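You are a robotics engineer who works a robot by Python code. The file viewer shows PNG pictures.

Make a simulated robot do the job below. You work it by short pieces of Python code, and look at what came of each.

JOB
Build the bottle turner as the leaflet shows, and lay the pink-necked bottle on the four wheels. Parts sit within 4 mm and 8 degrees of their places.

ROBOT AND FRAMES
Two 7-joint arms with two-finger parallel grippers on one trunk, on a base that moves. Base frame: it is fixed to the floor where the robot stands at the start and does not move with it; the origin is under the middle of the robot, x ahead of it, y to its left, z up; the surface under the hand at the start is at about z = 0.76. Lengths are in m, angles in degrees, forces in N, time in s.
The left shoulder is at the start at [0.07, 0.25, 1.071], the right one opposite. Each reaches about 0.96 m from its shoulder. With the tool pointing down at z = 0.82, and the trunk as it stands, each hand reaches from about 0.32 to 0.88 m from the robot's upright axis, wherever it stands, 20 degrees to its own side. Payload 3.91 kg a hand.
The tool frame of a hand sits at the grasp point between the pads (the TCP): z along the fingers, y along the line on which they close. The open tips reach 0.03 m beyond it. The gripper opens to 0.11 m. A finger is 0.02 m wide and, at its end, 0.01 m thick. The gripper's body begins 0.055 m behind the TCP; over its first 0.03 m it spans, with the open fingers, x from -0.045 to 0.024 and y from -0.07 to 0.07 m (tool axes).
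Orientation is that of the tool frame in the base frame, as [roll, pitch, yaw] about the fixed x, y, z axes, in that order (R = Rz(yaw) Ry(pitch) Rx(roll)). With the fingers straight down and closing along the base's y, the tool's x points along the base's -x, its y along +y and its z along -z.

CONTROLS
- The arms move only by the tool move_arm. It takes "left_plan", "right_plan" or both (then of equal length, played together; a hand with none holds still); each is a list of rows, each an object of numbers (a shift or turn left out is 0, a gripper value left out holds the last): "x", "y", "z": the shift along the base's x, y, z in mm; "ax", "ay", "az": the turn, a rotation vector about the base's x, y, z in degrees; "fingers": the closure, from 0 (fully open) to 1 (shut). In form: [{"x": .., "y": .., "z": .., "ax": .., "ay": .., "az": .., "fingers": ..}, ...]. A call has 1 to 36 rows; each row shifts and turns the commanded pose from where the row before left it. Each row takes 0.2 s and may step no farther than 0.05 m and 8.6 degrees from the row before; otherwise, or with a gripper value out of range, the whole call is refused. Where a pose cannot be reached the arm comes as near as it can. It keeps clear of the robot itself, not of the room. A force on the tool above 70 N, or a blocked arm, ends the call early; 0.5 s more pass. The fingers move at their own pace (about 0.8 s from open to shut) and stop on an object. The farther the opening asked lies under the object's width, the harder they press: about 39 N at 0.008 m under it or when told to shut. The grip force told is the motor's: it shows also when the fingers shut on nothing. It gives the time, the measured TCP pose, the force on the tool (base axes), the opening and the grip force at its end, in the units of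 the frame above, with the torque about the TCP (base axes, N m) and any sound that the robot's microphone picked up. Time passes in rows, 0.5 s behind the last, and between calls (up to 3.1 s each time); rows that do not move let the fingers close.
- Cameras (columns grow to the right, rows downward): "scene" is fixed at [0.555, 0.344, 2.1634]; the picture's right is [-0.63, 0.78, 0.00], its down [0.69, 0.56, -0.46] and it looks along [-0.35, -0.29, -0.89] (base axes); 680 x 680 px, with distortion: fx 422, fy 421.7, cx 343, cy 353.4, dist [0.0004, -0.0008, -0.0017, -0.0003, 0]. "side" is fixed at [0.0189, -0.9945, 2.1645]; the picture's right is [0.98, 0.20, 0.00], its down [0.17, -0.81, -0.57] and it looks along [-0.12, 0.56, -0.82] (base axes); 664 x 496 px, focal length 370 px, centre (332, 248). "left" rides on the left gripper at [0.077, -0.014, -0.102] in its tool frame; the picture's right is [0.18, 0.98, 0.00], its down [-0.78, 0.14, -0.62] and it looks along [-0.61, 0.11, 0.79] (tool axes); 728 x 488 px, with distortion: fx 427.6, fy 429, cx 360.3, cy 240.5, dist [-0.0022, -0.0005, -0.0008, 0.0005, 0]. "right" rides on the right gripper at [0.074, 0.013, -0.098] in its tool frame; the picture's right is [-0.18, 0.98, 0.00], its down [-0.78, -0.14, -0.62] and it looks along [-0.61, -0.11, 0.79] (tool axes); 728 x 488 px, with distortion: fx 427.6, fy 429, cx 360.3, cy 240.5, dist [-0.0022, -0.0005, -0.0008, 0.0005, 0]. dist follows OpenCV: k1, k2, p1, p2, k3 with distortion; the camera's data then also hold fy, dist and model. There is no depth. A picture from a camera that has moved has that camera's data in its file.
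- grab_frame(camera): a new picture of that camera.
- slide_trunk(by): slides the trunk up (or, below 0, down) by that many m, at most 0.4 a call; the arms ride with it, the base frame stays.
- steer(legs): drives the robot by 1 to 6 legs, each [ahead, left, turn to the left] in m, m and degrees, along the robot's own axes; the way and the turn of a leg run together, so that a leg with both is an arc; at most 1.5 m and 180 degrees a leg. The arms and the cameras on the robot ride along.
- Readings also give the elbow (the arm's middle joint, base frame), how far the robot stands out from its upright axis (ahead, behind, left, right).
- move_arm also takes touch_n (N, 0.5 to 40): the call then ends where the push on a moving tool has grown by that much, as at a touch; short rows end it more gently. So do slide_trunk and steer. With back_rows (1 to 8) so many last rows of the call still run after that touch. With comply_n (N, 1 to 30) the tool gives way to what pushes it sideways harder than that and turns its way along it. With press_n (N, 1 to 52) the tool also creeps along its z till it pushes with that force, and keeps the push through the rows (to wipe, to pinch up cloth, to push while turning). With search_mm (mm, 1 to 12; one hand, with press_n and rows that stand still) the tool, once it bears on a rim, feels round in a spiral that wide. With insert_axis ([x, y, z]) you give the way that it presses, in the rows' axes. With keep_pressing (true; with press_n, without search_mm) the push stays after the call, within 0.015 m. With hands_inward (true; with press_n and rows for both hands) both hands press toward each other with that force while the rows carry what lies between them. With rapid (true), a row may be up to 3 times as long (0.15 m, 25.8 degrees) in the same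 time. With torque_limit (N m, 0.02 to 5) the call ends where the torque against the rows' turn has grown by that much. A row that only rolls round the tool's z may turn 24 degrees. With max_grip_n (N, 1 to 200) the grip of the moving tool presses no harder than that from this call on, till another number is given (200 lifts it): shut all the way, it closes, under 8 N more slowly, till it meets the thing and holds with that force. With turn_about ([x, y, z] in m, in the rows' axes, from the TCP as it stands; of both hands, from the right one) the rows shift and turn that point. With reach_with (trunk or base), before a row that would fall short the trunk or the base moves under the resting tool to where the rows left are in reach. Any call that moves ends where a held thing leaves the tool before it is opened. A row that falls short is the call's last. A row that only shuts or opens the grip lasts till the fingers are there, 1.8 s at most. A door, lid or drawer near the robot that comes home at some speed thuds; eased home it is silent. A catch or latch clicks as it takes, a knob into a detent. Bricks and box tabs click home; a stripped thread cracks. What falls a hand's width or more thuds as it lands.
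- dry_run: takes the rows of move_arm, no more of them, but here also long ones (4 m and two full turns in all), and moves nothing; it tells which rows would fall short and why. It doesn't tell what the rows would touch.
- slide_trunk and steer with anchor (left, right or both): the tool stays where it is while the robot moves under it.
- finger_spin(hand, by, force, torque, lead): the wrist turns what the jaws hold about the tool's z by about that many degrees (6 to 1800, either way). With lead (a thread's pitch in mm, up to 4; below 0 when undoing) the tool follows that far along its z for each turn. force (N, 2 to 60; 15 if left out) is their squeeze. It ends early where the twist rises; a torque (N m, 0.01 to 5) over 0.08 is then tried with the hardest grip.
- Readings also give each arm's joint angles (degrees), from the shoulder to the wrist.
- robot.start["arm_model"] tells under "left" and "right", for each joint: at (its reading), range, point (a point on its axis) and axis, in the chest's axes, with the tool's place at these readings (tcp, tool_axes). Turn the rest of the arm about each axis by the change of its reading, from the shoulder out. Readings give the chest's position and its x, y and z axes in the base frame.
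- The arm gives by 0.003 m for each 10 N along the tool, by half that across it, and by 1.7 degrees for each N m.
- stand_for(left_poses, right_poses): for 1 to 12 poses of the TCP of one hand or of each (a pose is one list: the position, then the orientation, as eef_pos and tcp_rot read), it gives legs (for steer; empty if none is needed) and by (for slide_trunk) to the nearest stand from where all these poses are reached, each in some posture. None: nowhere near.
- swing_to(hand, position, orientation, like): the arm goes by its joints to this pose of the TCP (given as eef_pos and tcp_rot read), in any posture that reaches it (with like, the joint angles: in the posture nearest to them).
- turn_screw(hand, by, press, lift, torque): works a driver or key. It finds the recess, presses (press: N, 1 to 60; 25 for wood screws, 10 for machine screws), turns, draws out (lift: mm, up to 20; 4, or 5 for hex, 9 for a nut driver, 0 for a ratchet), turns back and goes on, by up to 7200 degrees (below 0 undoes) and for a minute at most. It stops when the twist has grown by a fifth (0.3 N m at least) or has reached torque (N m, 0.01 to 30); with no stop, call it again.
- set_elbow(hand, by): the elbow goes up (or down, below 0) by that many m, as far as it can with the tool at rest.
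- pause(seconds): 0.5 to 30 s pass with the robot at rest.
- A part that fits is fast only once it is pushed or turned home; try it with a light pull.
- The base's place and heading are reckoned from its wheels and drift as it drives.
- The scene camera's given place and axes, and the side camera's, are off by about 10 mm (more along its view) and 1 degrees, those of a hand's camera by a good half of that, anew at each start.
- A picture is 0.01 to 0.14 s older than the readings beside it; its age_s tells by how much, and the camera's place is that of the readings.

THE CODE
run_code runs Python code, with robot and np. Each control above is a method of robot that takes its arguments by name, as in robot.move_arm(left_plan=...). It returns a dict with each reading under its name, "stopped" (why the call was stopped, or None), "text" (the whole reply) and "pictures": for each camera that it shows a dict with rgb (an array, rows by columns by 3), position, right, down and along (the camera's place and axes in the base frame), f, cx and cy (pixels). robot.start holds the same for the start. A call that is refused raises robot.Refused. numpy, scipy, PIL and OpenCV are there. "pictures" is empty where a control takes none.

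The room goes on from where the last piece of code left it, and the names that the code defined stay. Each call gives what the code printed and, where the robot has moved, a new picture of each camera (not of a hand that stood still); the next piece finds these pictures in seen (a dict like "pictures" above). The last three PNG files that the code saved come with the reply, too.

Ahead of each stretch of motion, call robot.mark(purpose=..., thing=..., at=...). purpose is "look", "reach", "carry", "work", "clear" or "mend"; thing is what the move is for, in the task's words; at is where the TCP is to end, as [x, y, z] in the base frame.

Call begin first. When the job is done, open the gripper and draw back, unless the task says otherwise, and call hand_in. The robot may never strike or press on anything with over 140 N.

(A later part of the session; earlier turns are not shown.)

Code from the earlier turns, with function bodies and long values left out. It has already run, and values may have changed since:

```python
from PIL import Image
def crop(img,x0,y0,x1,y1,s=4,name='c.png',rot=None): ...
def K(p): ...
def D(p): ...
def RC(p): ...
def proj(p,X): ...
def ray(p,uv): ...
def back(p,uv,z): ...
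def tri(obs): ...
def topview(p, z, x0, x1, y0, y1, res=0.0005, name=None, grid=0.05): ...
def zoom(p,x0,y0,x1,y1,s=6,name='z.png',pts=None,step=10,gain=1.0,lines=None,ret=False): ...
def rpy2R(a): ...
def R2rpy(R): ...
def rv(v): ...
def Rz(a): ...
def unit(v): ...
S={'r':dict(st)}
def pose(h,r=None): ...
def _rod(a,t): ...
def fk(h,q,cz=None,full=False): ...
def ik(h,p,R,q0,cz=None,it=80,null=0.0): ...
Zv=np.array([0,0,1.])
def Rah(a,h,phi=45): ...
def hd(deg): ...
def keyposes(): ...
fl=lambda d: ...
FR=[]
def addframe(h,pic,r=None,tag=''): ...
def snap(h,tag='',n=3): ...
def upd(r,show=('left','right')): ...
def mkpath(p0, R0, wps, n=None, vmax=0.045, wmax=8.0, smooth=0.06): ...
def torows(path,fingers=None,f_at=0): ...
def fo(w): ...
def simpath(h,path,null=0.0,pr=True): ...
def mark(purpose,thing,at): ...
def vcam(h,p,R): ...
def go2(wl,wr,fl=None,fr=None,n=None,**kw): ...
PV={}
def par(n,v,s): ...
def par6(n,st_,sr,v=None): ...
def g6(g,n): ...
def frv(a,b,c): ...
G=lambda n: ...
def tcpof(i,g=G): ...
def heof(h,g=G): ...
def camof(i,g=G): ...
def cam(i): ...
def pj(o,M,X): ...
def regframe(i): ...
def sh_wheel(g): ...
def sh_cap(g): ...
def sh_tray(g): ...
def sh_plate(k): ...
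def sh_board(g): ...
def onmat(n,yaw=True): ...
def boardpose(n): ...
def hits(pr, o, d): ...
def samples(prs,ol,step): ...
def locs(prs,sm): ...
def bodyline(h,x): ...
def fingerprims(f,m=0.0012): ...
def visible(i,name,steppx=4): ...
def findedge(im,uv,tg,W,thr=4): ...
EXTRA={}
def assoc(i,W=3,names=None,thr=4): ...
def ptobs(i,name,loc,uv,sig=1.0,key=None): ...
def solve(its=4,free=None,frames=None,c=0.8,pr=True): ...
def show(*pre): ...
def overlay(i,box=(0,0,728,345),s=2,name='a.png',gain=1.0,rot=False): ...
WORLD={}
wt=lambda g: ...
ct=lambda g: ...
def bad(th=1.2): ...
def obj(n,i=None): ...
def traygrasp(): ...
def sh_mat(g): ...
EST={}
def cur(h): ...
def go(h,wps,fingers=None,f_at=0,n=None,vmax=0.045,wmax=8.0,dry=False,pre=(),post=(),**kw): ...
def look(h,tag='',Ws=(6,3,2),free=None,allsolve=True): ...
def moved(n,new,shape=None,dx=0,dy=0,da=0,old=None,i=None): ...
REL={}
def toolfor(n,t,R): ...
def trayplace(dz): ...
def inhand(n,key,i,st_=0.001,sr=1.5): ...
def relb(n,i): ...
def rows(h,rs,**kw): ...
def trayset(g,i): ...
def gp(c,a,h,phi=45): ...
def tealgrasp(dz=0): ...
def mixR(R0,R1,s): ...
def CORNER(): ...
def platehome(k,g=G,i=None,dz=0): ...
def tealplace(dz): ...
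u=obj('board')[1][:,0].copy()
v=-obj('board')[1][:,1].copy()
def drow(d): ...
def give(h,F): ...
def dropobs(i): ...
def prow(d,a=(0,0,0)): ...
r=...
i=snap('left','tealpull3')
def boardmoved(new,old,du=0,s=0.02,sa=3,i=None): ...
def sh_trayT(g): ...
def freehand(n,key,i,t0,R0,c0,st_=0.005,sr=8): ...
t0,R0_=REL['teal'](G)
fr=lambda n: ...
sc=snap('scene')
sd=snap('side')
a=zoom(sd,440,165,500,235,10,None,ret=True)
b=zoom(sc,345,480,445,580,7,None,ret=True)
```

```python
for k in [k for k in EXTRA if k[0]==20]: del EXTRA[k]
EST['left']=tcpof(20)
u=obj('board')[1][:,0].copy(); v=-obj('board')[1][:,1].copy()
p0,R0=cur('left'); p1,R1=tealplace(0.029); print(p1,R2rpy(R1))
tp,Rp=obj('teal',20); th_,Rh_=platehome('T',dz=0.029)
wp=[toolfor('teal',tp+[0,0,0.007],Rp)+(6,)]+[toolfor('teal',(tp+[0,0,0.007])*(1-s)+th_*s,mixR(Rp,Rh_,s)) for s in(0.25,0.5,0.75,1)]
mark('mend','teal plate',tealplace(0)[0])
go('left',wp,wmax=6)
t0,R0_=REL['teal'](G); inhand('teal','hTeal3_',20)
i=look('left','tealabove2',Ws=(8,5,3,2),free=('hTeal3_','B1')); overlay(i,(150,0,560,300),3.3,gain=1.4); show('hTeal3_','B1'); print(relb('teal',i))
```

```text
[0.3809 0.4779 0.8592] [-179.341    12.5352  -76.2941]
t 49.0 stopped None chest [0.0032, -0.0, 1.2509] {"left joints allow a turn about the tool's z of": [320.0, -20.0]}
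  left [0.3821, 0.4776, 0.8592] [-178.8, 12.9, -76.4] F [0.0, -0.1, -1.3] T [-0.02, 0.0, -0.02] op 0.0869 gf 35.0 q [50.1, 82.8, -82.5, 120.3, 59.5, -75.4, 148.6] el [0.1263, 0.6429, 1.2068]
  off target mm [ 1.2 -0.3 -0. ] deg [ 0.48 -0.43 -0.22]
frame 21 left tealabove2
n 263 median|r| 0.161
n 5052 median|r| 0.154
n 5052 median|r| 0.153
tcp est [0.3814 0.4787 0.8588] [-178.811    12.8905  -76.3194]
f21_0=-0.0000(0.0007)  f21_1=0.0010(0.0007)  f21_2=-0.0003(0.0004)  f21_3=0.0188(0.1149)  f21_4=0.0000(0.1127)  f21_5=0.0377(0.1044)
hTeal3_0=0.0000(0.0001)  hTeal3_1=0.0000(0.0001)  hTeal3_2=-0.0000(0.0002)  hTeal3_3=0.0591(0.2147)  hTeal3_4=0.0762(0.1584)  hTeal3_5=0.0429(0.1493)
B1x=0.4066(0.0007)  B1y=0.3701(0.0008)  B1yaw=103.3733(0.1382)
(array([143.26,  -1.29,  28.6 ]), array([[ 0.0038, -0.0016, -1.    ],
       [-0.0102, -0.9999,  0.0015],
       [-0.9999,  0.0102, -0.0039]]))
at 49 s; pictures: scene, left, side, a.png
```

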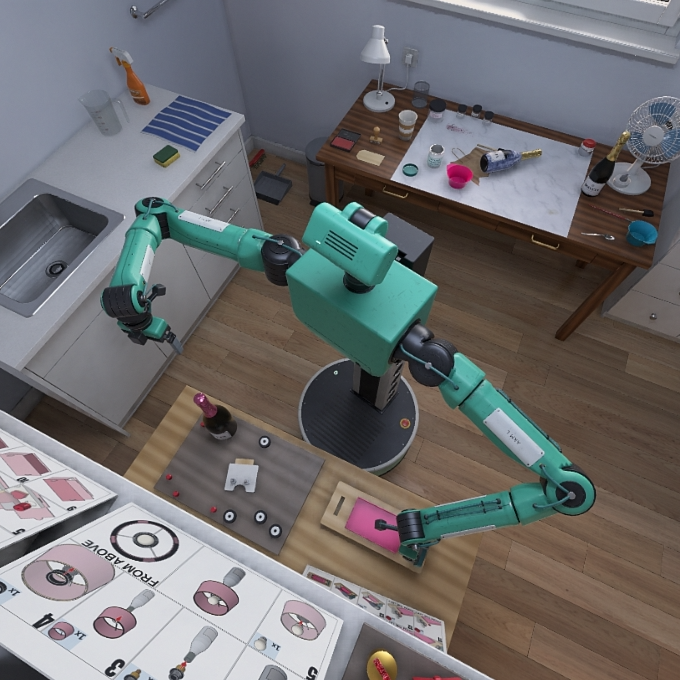

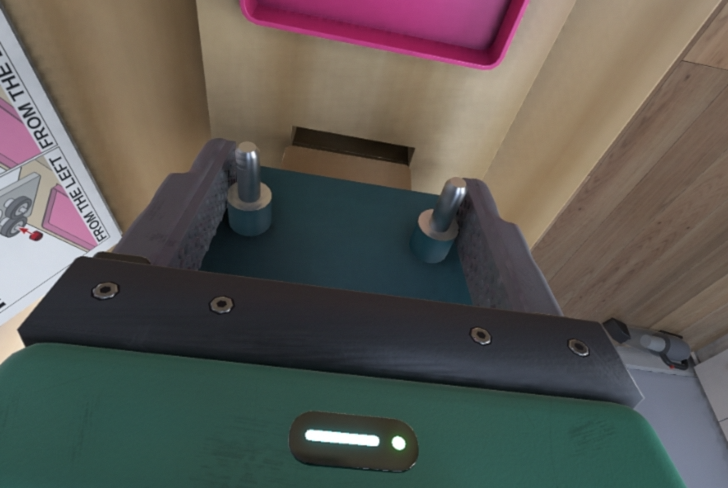

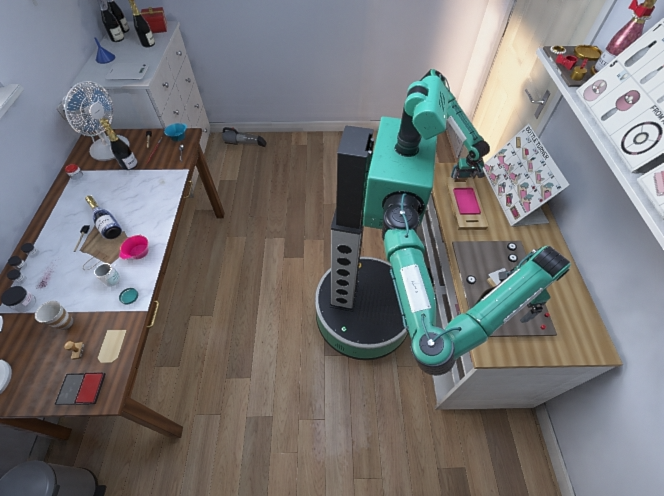

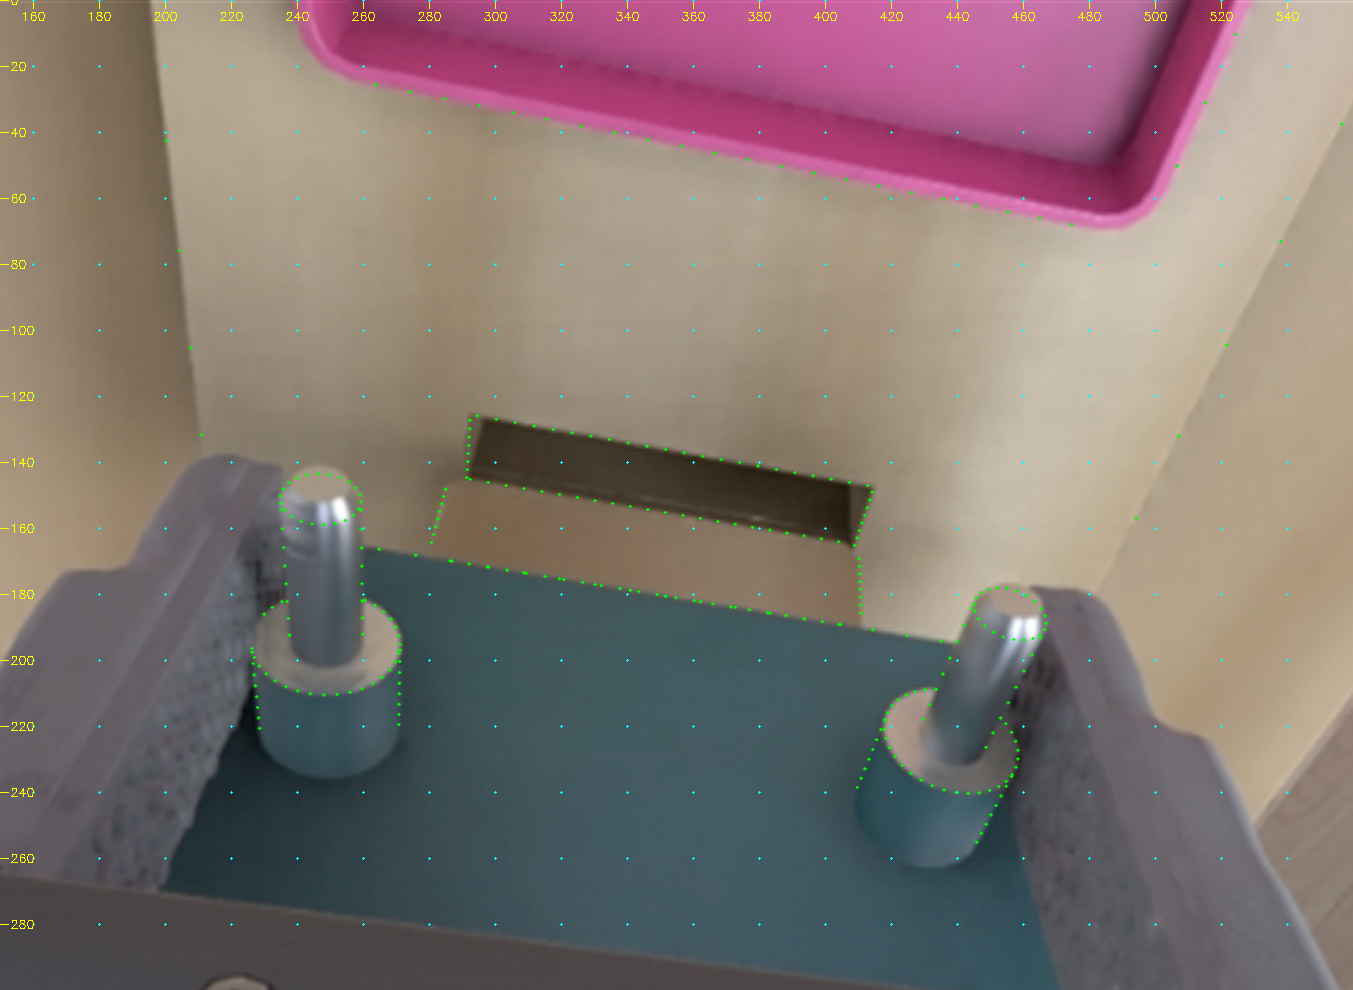

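```python
go('left',[tealplace(0.021)],vmax=0.004)
i=look('left','tealabove3',Ws=(3,2),allsolve=False); overlay(i,(150,0,560,300),3.3,gain=1.4); print(relb('teal',i), G('sT')+G('pt')-0.0058)
```

```text
t 50.1 stopped None chest [0.0033, -0.0, 1.251] {"left joints allow a turn about the tool's z of": [320.0, -20.0]}
  left [0.3797, 0.4748, 0.8512] [-179.2, 12.5, -76.4] F [-0.2, -0.2, -1.6] T [-0.06, -0.02, -0.01] op 0.0869 gf 35.1 q [49.4, 82.1, -82.8, 119.7, 59.5, -74.8, 148.7] el [0.127, 0.6445, 1.2045]
  off target mm [-1.3 -1.9 -0.1] deg [-0.12 -0.24 -0.08]
frame 22 left tealabove3
n 250 median|r| 0.132
tcp est [0.3801 0.476  0.8513] [-179.2859   12.4325  -76.4612]
f22_0=-0.0000(0.0003)  f22_1=0.0012(0.0002)  f22_2=0.0000(0.0004)  f22_3=-0.0245(0.1076)  f22_4=-0.0371(0.1109)  f22_5=0.0248(0.0931)
(array([140.58,   0.92,  20.88]), array([[-0.0042, -0.0022, -1.    ],
       [-0.0022, -1.    ,  0.0022],
       [-1.    ,  0.0022,  0.0042]])) 0.14119800740994246
at 50 s; pictures: scene, left, side, a.png
```

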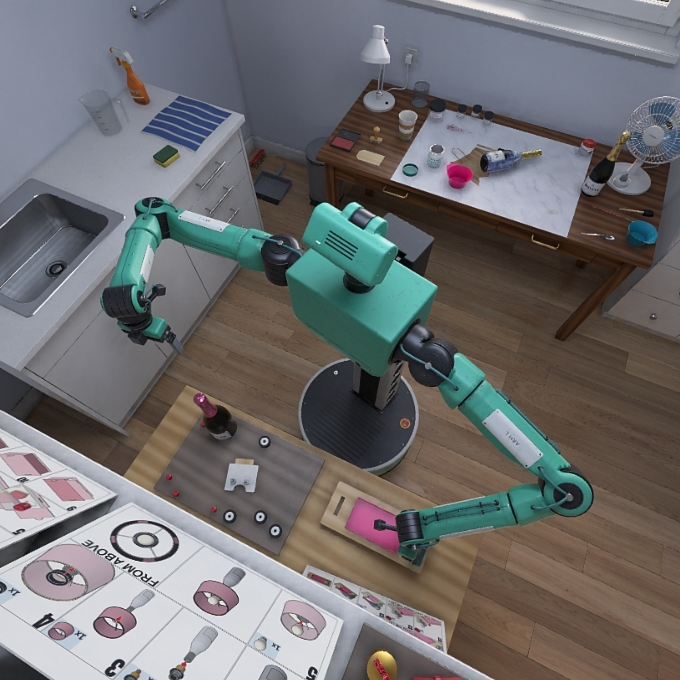

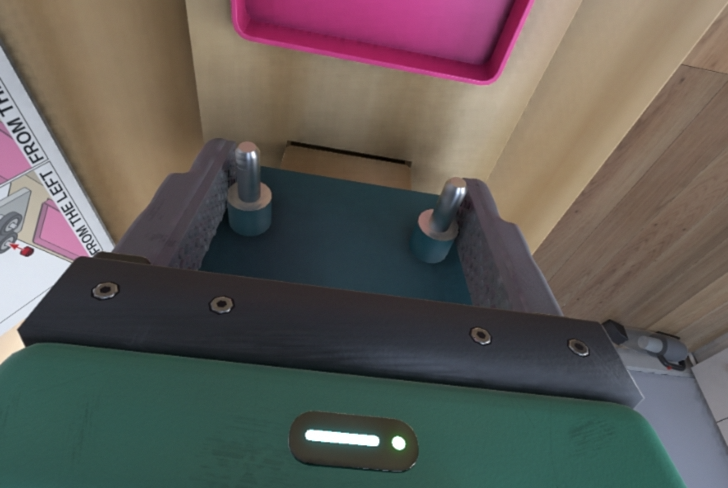

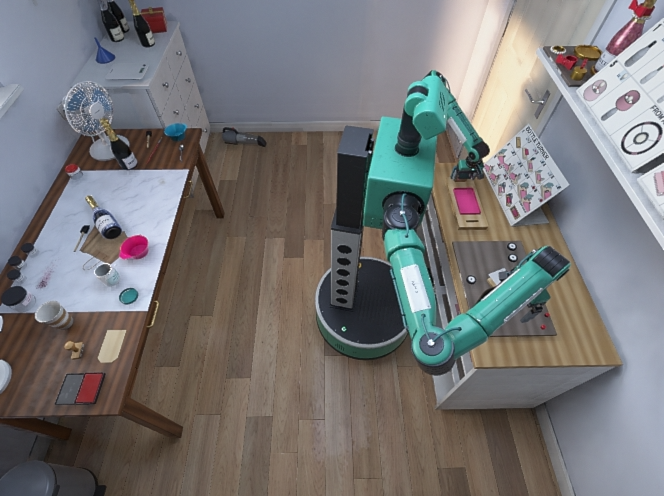

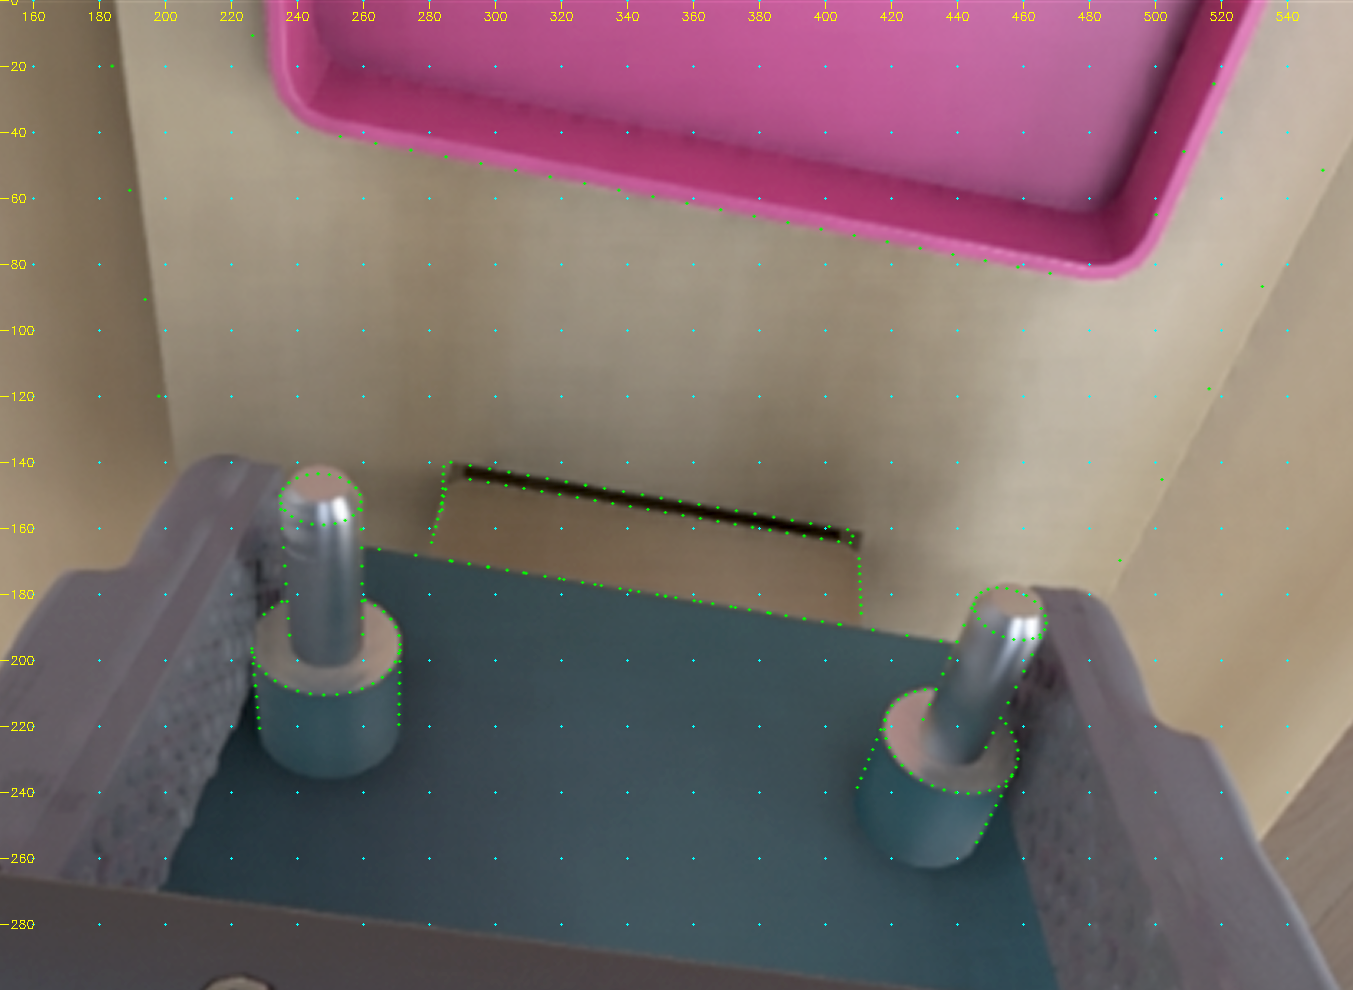

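```python
def blend(h,tg,axis,k=0.7):
    # correct only a share of the error across the axis
    p,R=cur(h); e=tg[0]-p; e=e-axis*(axis@e)
    EST[h]=(p+(1-k)*e,mixR(R,tg[1],1-k))
blend('left',tealplace(0.02),Zv,0.7)
go('left',[tealplace(0.0195)+(2,),tealplace(0.015)+(1.5,),tealplace(0.001)],vmax=0.003,touch_n=3)
i=look('left','tealin2',Ws=(3,2),allsolve=False); overlay(i,(150,0,560,300),3.3,gain=1.4); print(relb('teal',i)); dropobs(i)
```

```text
t 51.8 stopped stopped in row 6 (left hand): the force on the tool changed by as much as was asked; the commanded pose now lies on the row's line, as far along as the tool got chest [0.0032, -0.0001, 1.251] {"left joints allow a turn about the tool's z of": [320.0, -20.0], 'stopped in row 6 (left hand)': "the force on the tool changed by as much as was asked; the commanded pose now lies on the row's line, as far along as the tool got"}
  left [0.3809, 0.4739, 0.8449] [-179.3, 12.6, -76.4] F [0.0, 0.0, -0.9] T [-0.03, 0.0, 0.02] op 0.0869 gf 34.8 q [48.9, 81.6, -82.9, 119.1, 59.0, -74.3, 148.8] el [0.13, 0.6433, 1.2019]
  off target mm [-0.1 -2.8 13.6] deg [-0.04 -0.12 -0.06]
frame 23 left tealin2
n 196 median|r| 0.282
tcp est [0.3812 0.4748 0.8455] [-179.3387   12.5165  -76.4198]
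f23_0=0.0006(0.0003)  f23_1=0.0001(0.0009)  f23_2=0.0002(0.0002)  f23_3=-0.0056(0.1183)  f23_4=0.0038(0.1145)  f23_5=0.0432(0.1123)
(array([139.24,   0.13,  15.07]), array([[-0.0027, -0.0013, -1.    ],
       [-0.0013, -1.    ,  0.0013],
       [-1.    ,  0.0013,  0.0027]]))
at 52 s; pictures: scene, left, side, a.png
```

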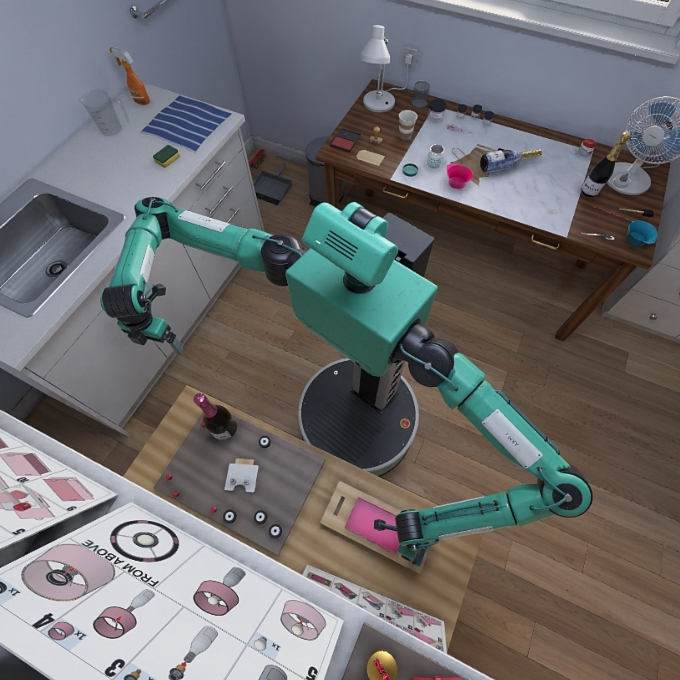

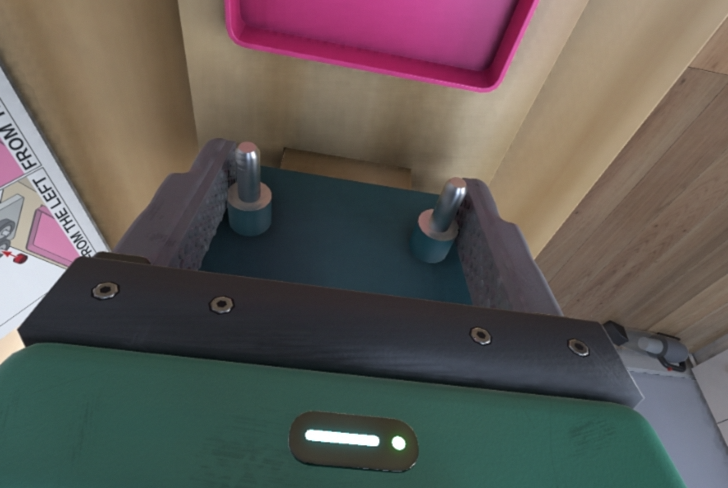

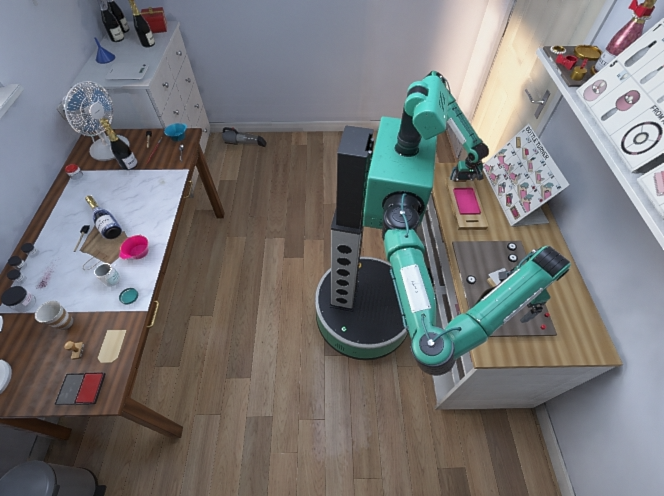

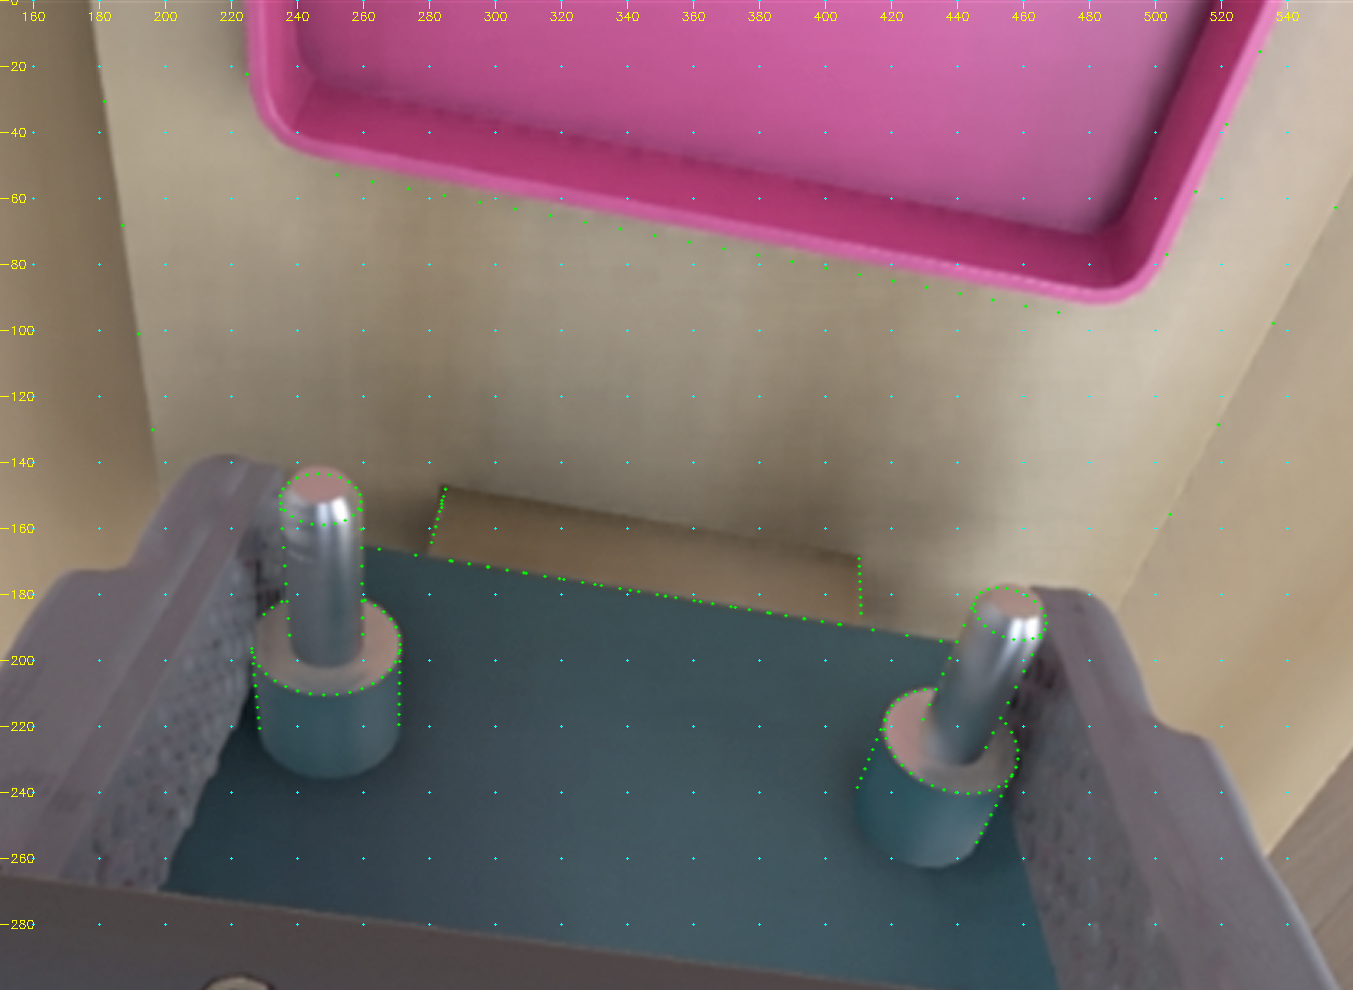

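```python
r=rows('left',[{'z':-1.5}]*2+[{'z':-2.5}]*2,touch_n=4)
i=look('left','tealin3',Ws=(6,3,2),allsolve=False); overlay(i,(150,0,560,300),3.3,gain=1.4); print(relb('teal',i)); dropobs(i)
```

```text
t 52.9 stopped None chest [0.0034, -0.0, 1.2509] {"left joints allow a turn about the tool's z of": [320.0, -20.0]}
  left [0.3811, 0.4752, 0.8384] [-179.2, 12.6, -76.5] F [0.8, -0.2, -0.9] T [-0.02, 0.02, -0.03] op 0.0869 gf 35.0 q [48.3, 81.1, -83.2, 118.4, 58.4, -73.6, 149.0] el [0.135, 0.6424, 1.1982]
frame 24 left tealin3
n 224 median|r| 0.218
tcp est [0.381  0.4763 0.8384] [-179.2924   12.5587  -76.4537]
f24_0=-0.0008(0.0002)  f24_1=0.0007(0.0002)  f24_2=0.0001(0.0002)  f24_3=0.0312(0.1073)  f24_4=0.0423(0.1084)  f24_5=0.0454(0.0923)
(array([140.77,  -0.05,   8.  ]), array([[-0.002 , -0.002 , -1.    ],
       [-0.0021, -1.    ,  0.002 ],
       [-1.    ,  0.0021,  0.002 ]]))
at 53 s; pictures: scene, left, side, a.png
```

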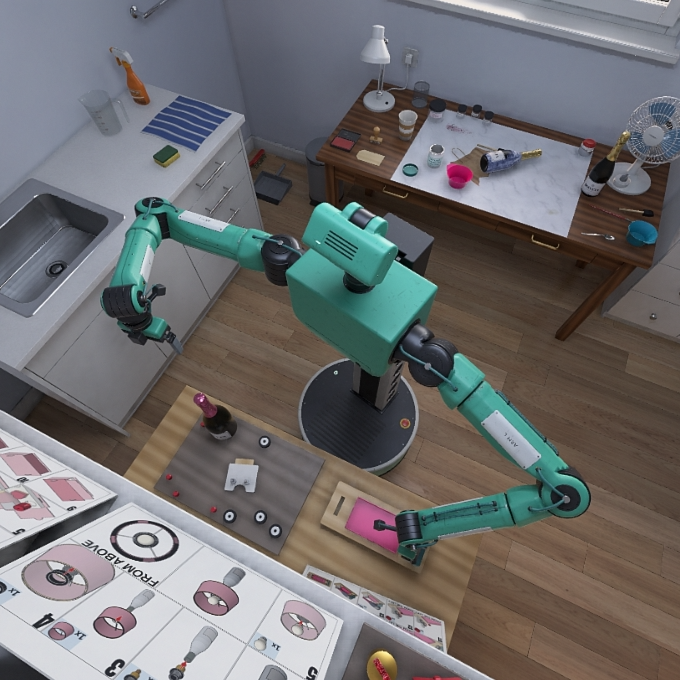

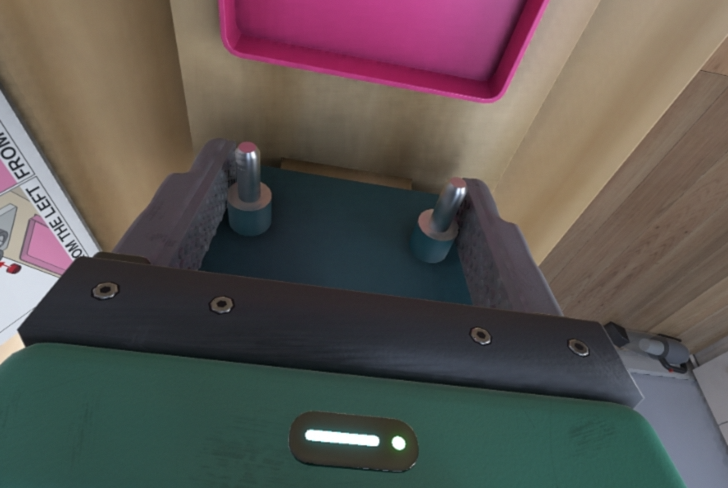

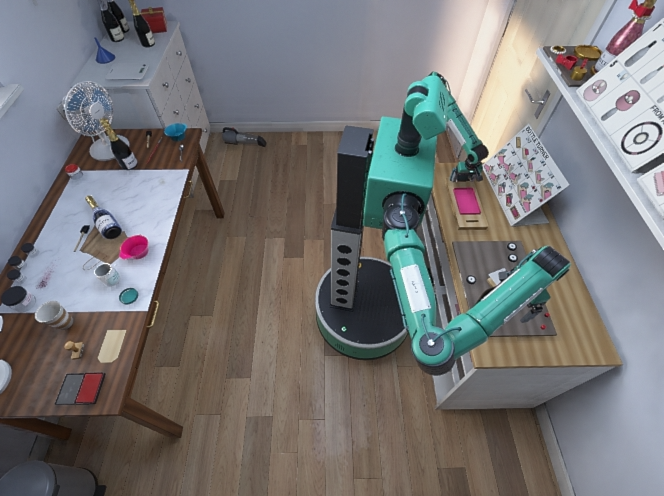

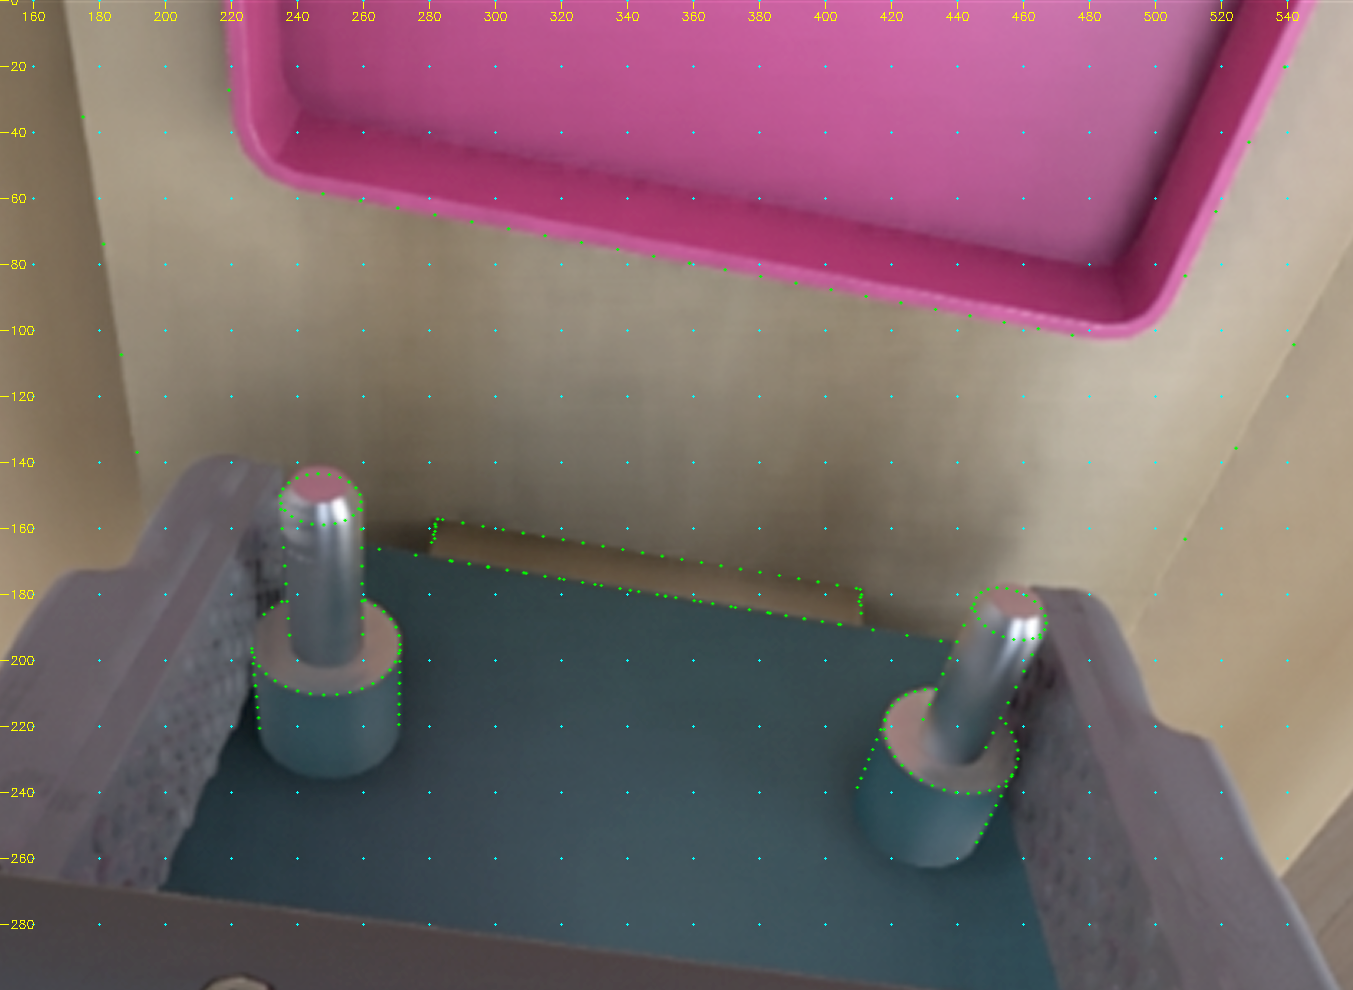

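```python
mark('work','teal plate',tealplace(0)[0])
d=np.array([0,0,-7.0])+0.7*u
r=rows('left',[{'z':-4}]*2+[prow(d/3)]*3+[{},{},{}])
r=rows('left',[prow(-d/3)]*3+[{'z':0.7},{},{},{}])
i=look('left','tealpull4',Ws=(6,3,2),allsolve=False); zoom(FR[i],150,0,560,300,3.3,'a.png',step=20,gain=1.5); print(relb('teal',i)); dropobs(i)
```

```text
t 54.6 stopped None chest [0.002, -0.0012, 1.2497] {'left_mean force': [-0.32, -1.05, 17.4], 'right_mean force': [-0.06, -0.23, 0.23], "left joints allow a turn about the tool's z of": [320.0, -20.0]}
  left [0.3814, 0.4746, 0.8307] [-179.4, 13.3, -76.1] F [-0.1, -2.3, 18.0] T [0.17, 0.03, -0.11] op 0.0869 gf 34.2 q [47.6, 79.9, -83.3, 117.3, 57.5, -73.8, 149.7] el [0.1361, 0.6384, 1.193]
t 56.2 stopped None chest [0.003, -0.0005, 1.2508] {'left_mean force': [0.64, -1.22, -0.45], 'right_mean force': [0.16, 0.26, -0.08], "left joints allow a turn about the tool's z of": [320.0, -20.0]}
  left [0.382, 0.4744, 0.831] [-179.5, 12.7, -76.2] F [-1.2, -2.1, -0.8] T [-0.13, -0.01, -0.03] op 0.0869 gf 35.2 q [47.6, 80.4, -83.1, 117.5, 58.2, -73.4, 149.2] el [0.1349, 0.6424, 1.194]
frame 25 left tealpull4
n 199 median|r| 0.565
tcp est [0.381  0.4753 0.8326] [-179.5895   12.627   -76.1706]
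f25_0=-0.0002(0.0002)  f25_1=0.0007(0.0002)  f25_2=0.0014(0.0002)  f25_3=-0.0167(0.1173)  f25_4=-0.0102(0.1116)  f25_5=0.0476(0.0960)
(array([139.87,   0.59,   2.3 ]), array([[-0.0008,  0.004 , -1.    ],
       [ 0.003 , -1.    , -0.0041],
       [-1.    , -0.003 ,  0.0008]]))
at 56 s; pictures: scene, left, side, a.png
```

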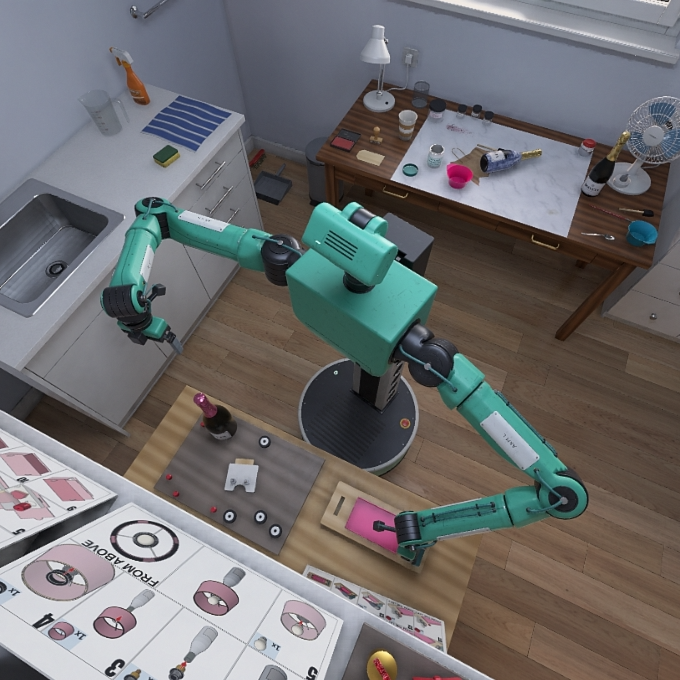

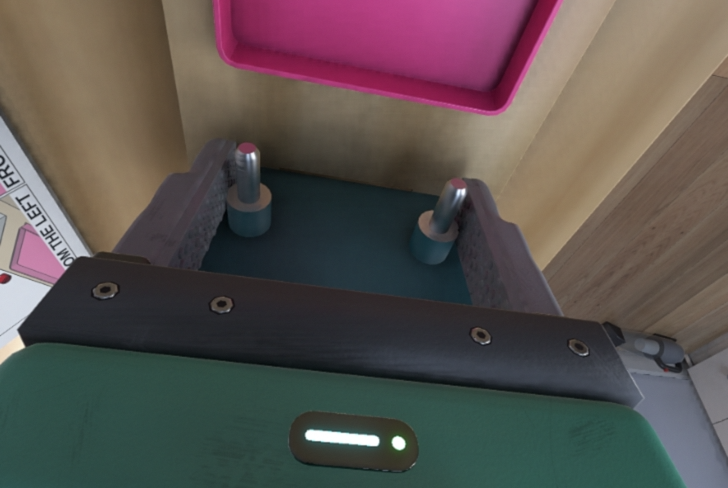

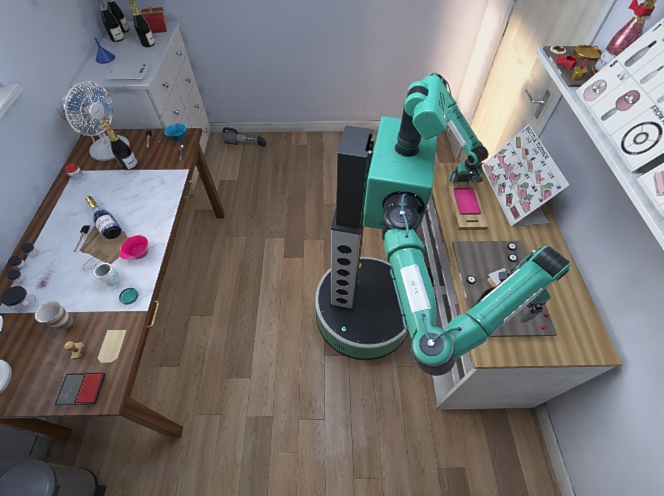

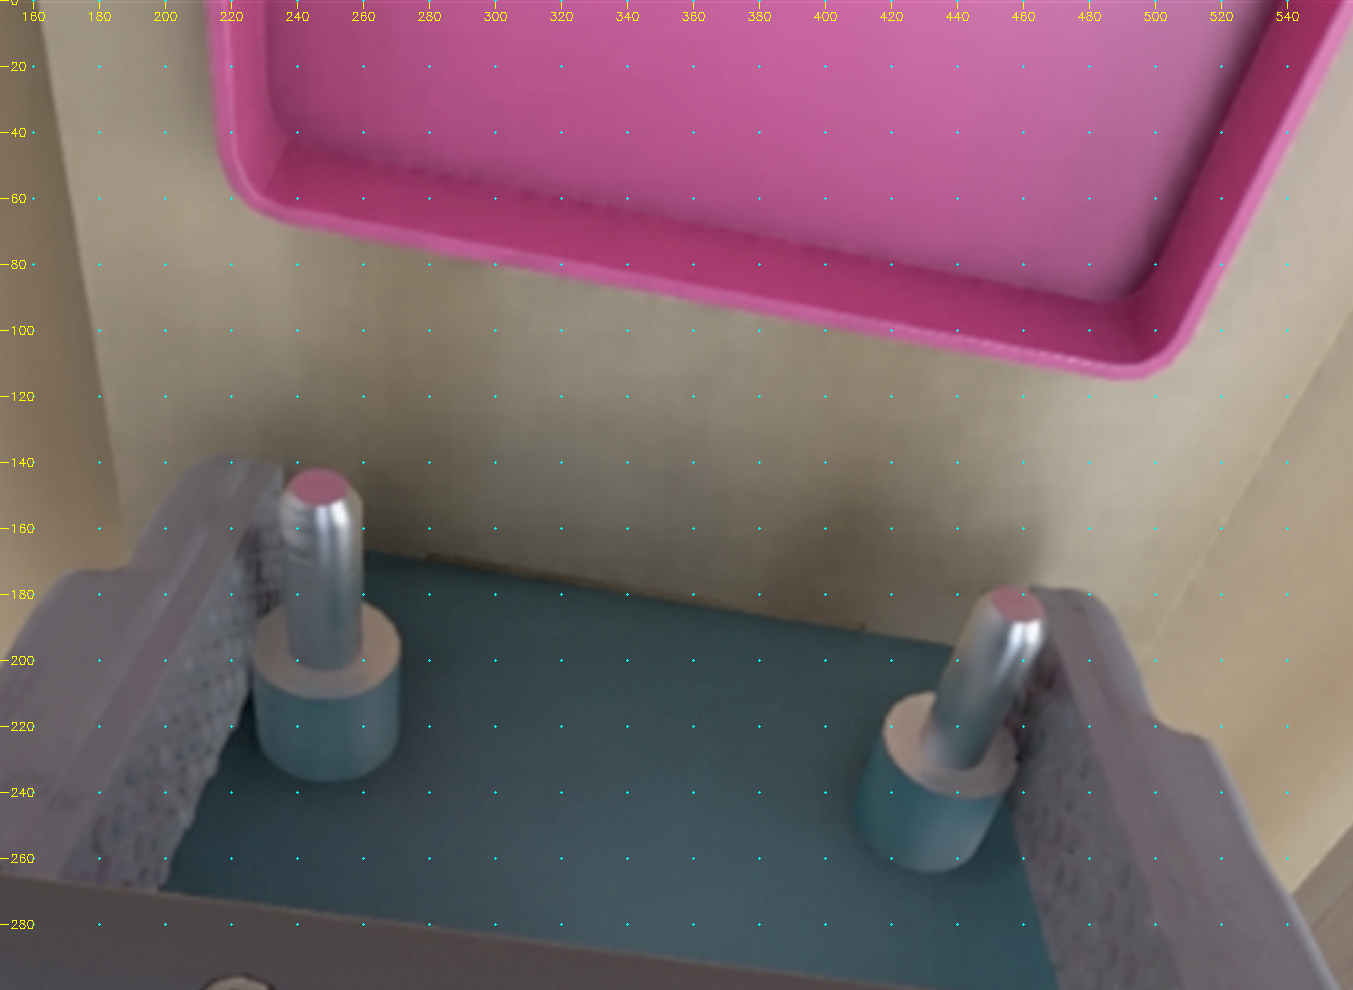

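```python
r=rows('left',[{'z':1.1},{},{},{}])
i=snap('left','tealpull5'); regframe(i); zoom(FR[i],150,0,560,300,3.3,'a.png',step=20,gain=1.5)
```

```text
t 57.1 stopped None chest [0.003, -0.0002, 1.2509] {'left_mean force': [-0.28, -0.27, -1.19], 'right_mean force': [-0.14, 0.14, -0.17], "left joints allow a turn about the tool's z of": [320.0, -20.0]}
  left [0.3812, 0.4749, 0.8316] [-179.6, 12.7, -76.1] F [-0.7, -0.2, -1.1] T [-0.07, 0.0, -0.01] op 0.0869 gf 34.4 q [47.6, 80.4, -83.0, 117.6, 58.2, -73.6, 149.4] el [0.1349, 0.6424, 1.194]
frame 26 left tealpull5
at 57 s; pictures: scene, side, a.png
```

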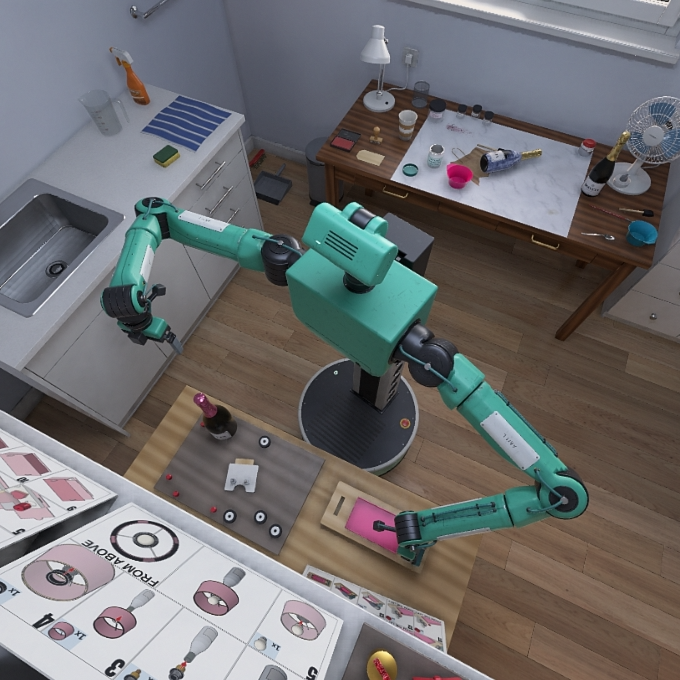

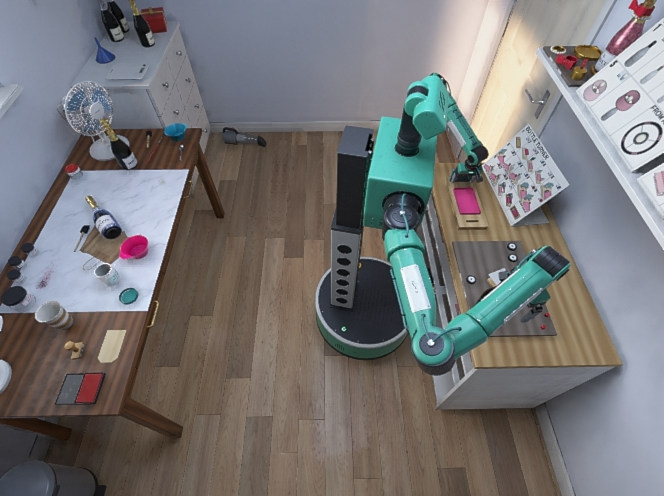

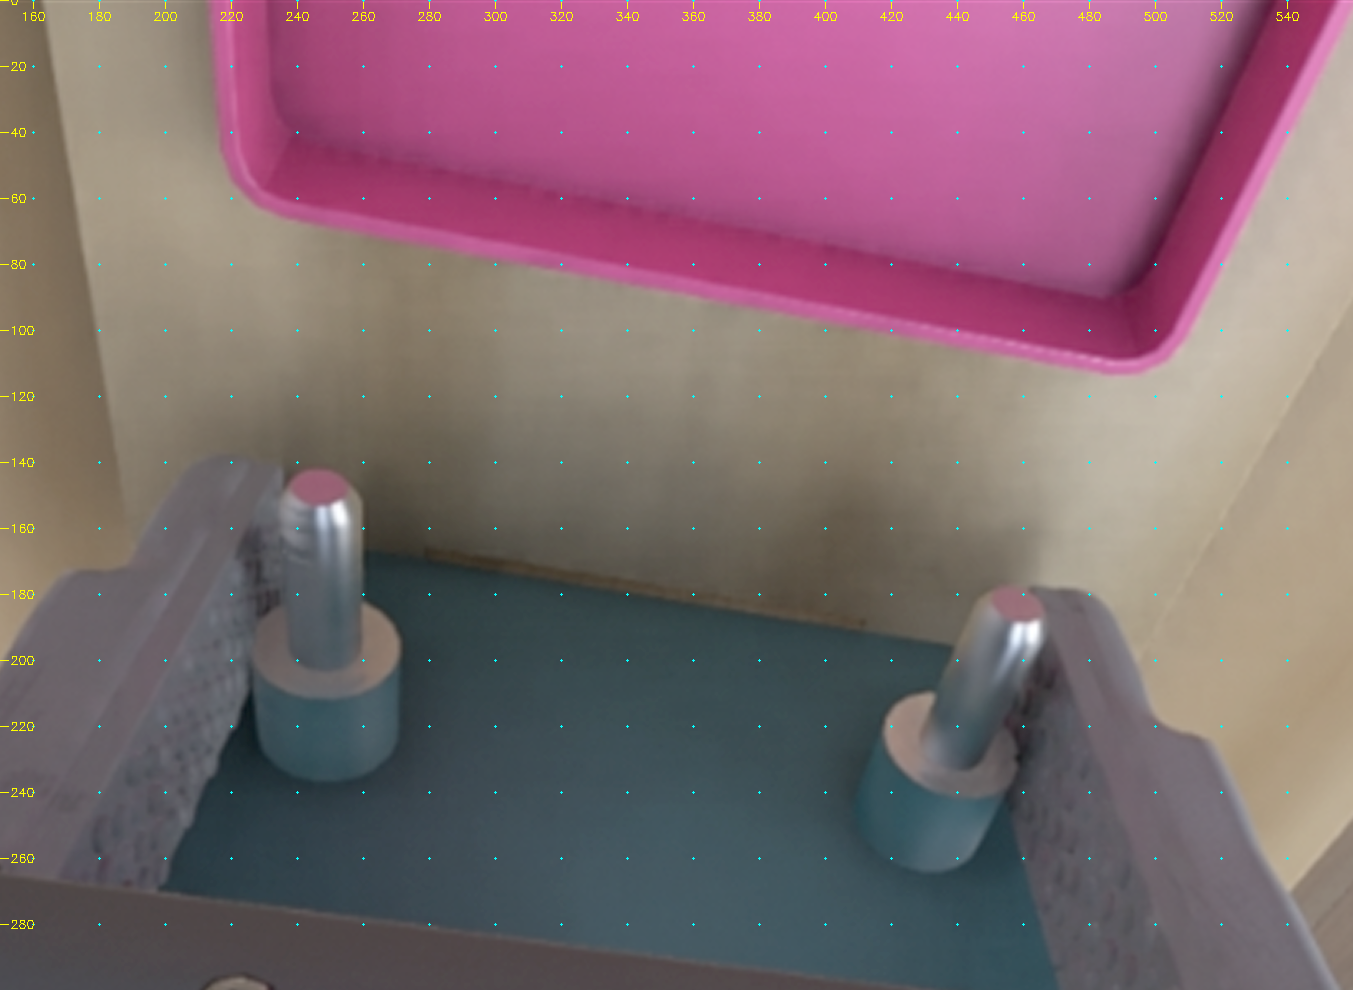

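```python
EST['left']=(tealplace(0.0015)[0],cur('left')[1])
r=rows('left',[{'z':-2.2},{},{'fingers':fo(0.1)}])
pg,Rg=cur('left')
def installed(k,key,st_=(0.0004,0.0004,0.0003),sr=(0.3,0.3,0.3)):
    par6(key,st_,sr)   # in the plate's own axes: x down, y across, z along the axles
    def pl(g,i):
        t,R=platehome(k,g,i); dt,dR=g6(g,key); return t+R@dt,R@dR
    return pl
WORLD['teal']=(WORLD['teal'][0],installed('T','iT',(0.0002,0.0003,0.0004),(0.3,1.2,0.1)))
def toptool(k,dz):
    tb,Rb=obj('board'); R=Rah(-Zv,-u if k=='T' else u,0)
    return tb+Rb@[G('s'+k),0,G(k+'H')+G('fz')+0.0015+dz],R
pt_,Rt_=toptool('T',0.003)
pa=np.r_[(pg-0.004*u)[:2],pt_[2]+0.008]
mark('work','teal plate',pt_)
go('left',[(pa,Rg),(pt_+[0,0,0.008],Rt_),(pt_,Rt_,3)],vmax=0.025,fingers=fo(0.075),f_at=4)
r=rows('left',[{}]*7,press_n=45)
i=snap('left','tealtop'); regframe(i)
```

```text
t 58.1 stopped None chest [0.0029, -0.0003, 1.2509] {'left_mean force': [0.01, 0.08, 0.22], 'right_mean force': [-0.25, 0.35, -0.2], "left joints allow a turn about the tool's z of": [320.0, -20.0]}
  left [0.3822, 0.4752, 0.83] [-179.7, 12.7, -76.2] F [-0.3, -0.5, -0.1] T [0.0, 0.05, -0.01] op 0.0999 gf 0.0 q [47.4, 80.2, -83.1, 117.2, 58.1, -73.3, 149.2] el [0.1365, 0.6408, 1.1948]
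t 60.2 stopped None chest [0.0026, -0.0002, 1.2509] {"left joints allow a turn about the tool's z of": [300.0, -30.0]}
  left [0.3742, 0.5012, 0.8983] [179.9, 0.0, -76.6] F [0.5, -0.5, -0.5] T [-0.05, -0.01, 0.01] op 0.0745 gf 0.1 q [49.9, 92.4, -78.2, 119.2, 76.7, -64.8, 133.4] el [0.0745, 0.6503, 1.2508]
  off target mm [-1.  -1.1 -0.1] deg [-0.02  0.1  -0.09]
t 61.7 stopped None chest [-0.0007, -0.0025, 1.2504] {'left_mean force': [-2.48, 2.93, 30.29], 'right_mean force': [0.05, 0.02, 0.08], "left joints allow a turn about the tool's z of": [300.0, -30.0]}
  left [0.3756, 0.5, 0.8968] [-179.9, 0.3, -76.5] F [-4.4, 4.0, 46.1] T [0.08, 0.45, 0.03] op 0.0745 gf 0.1 q [49.4, 91.6, -78.1, 118.4, 76.2, -64.8, 133.4] el [0.0776, 0.6494, 1.2471]
frame 27 left tealtop
at 62 s; pictures: scene, right, left, side
```

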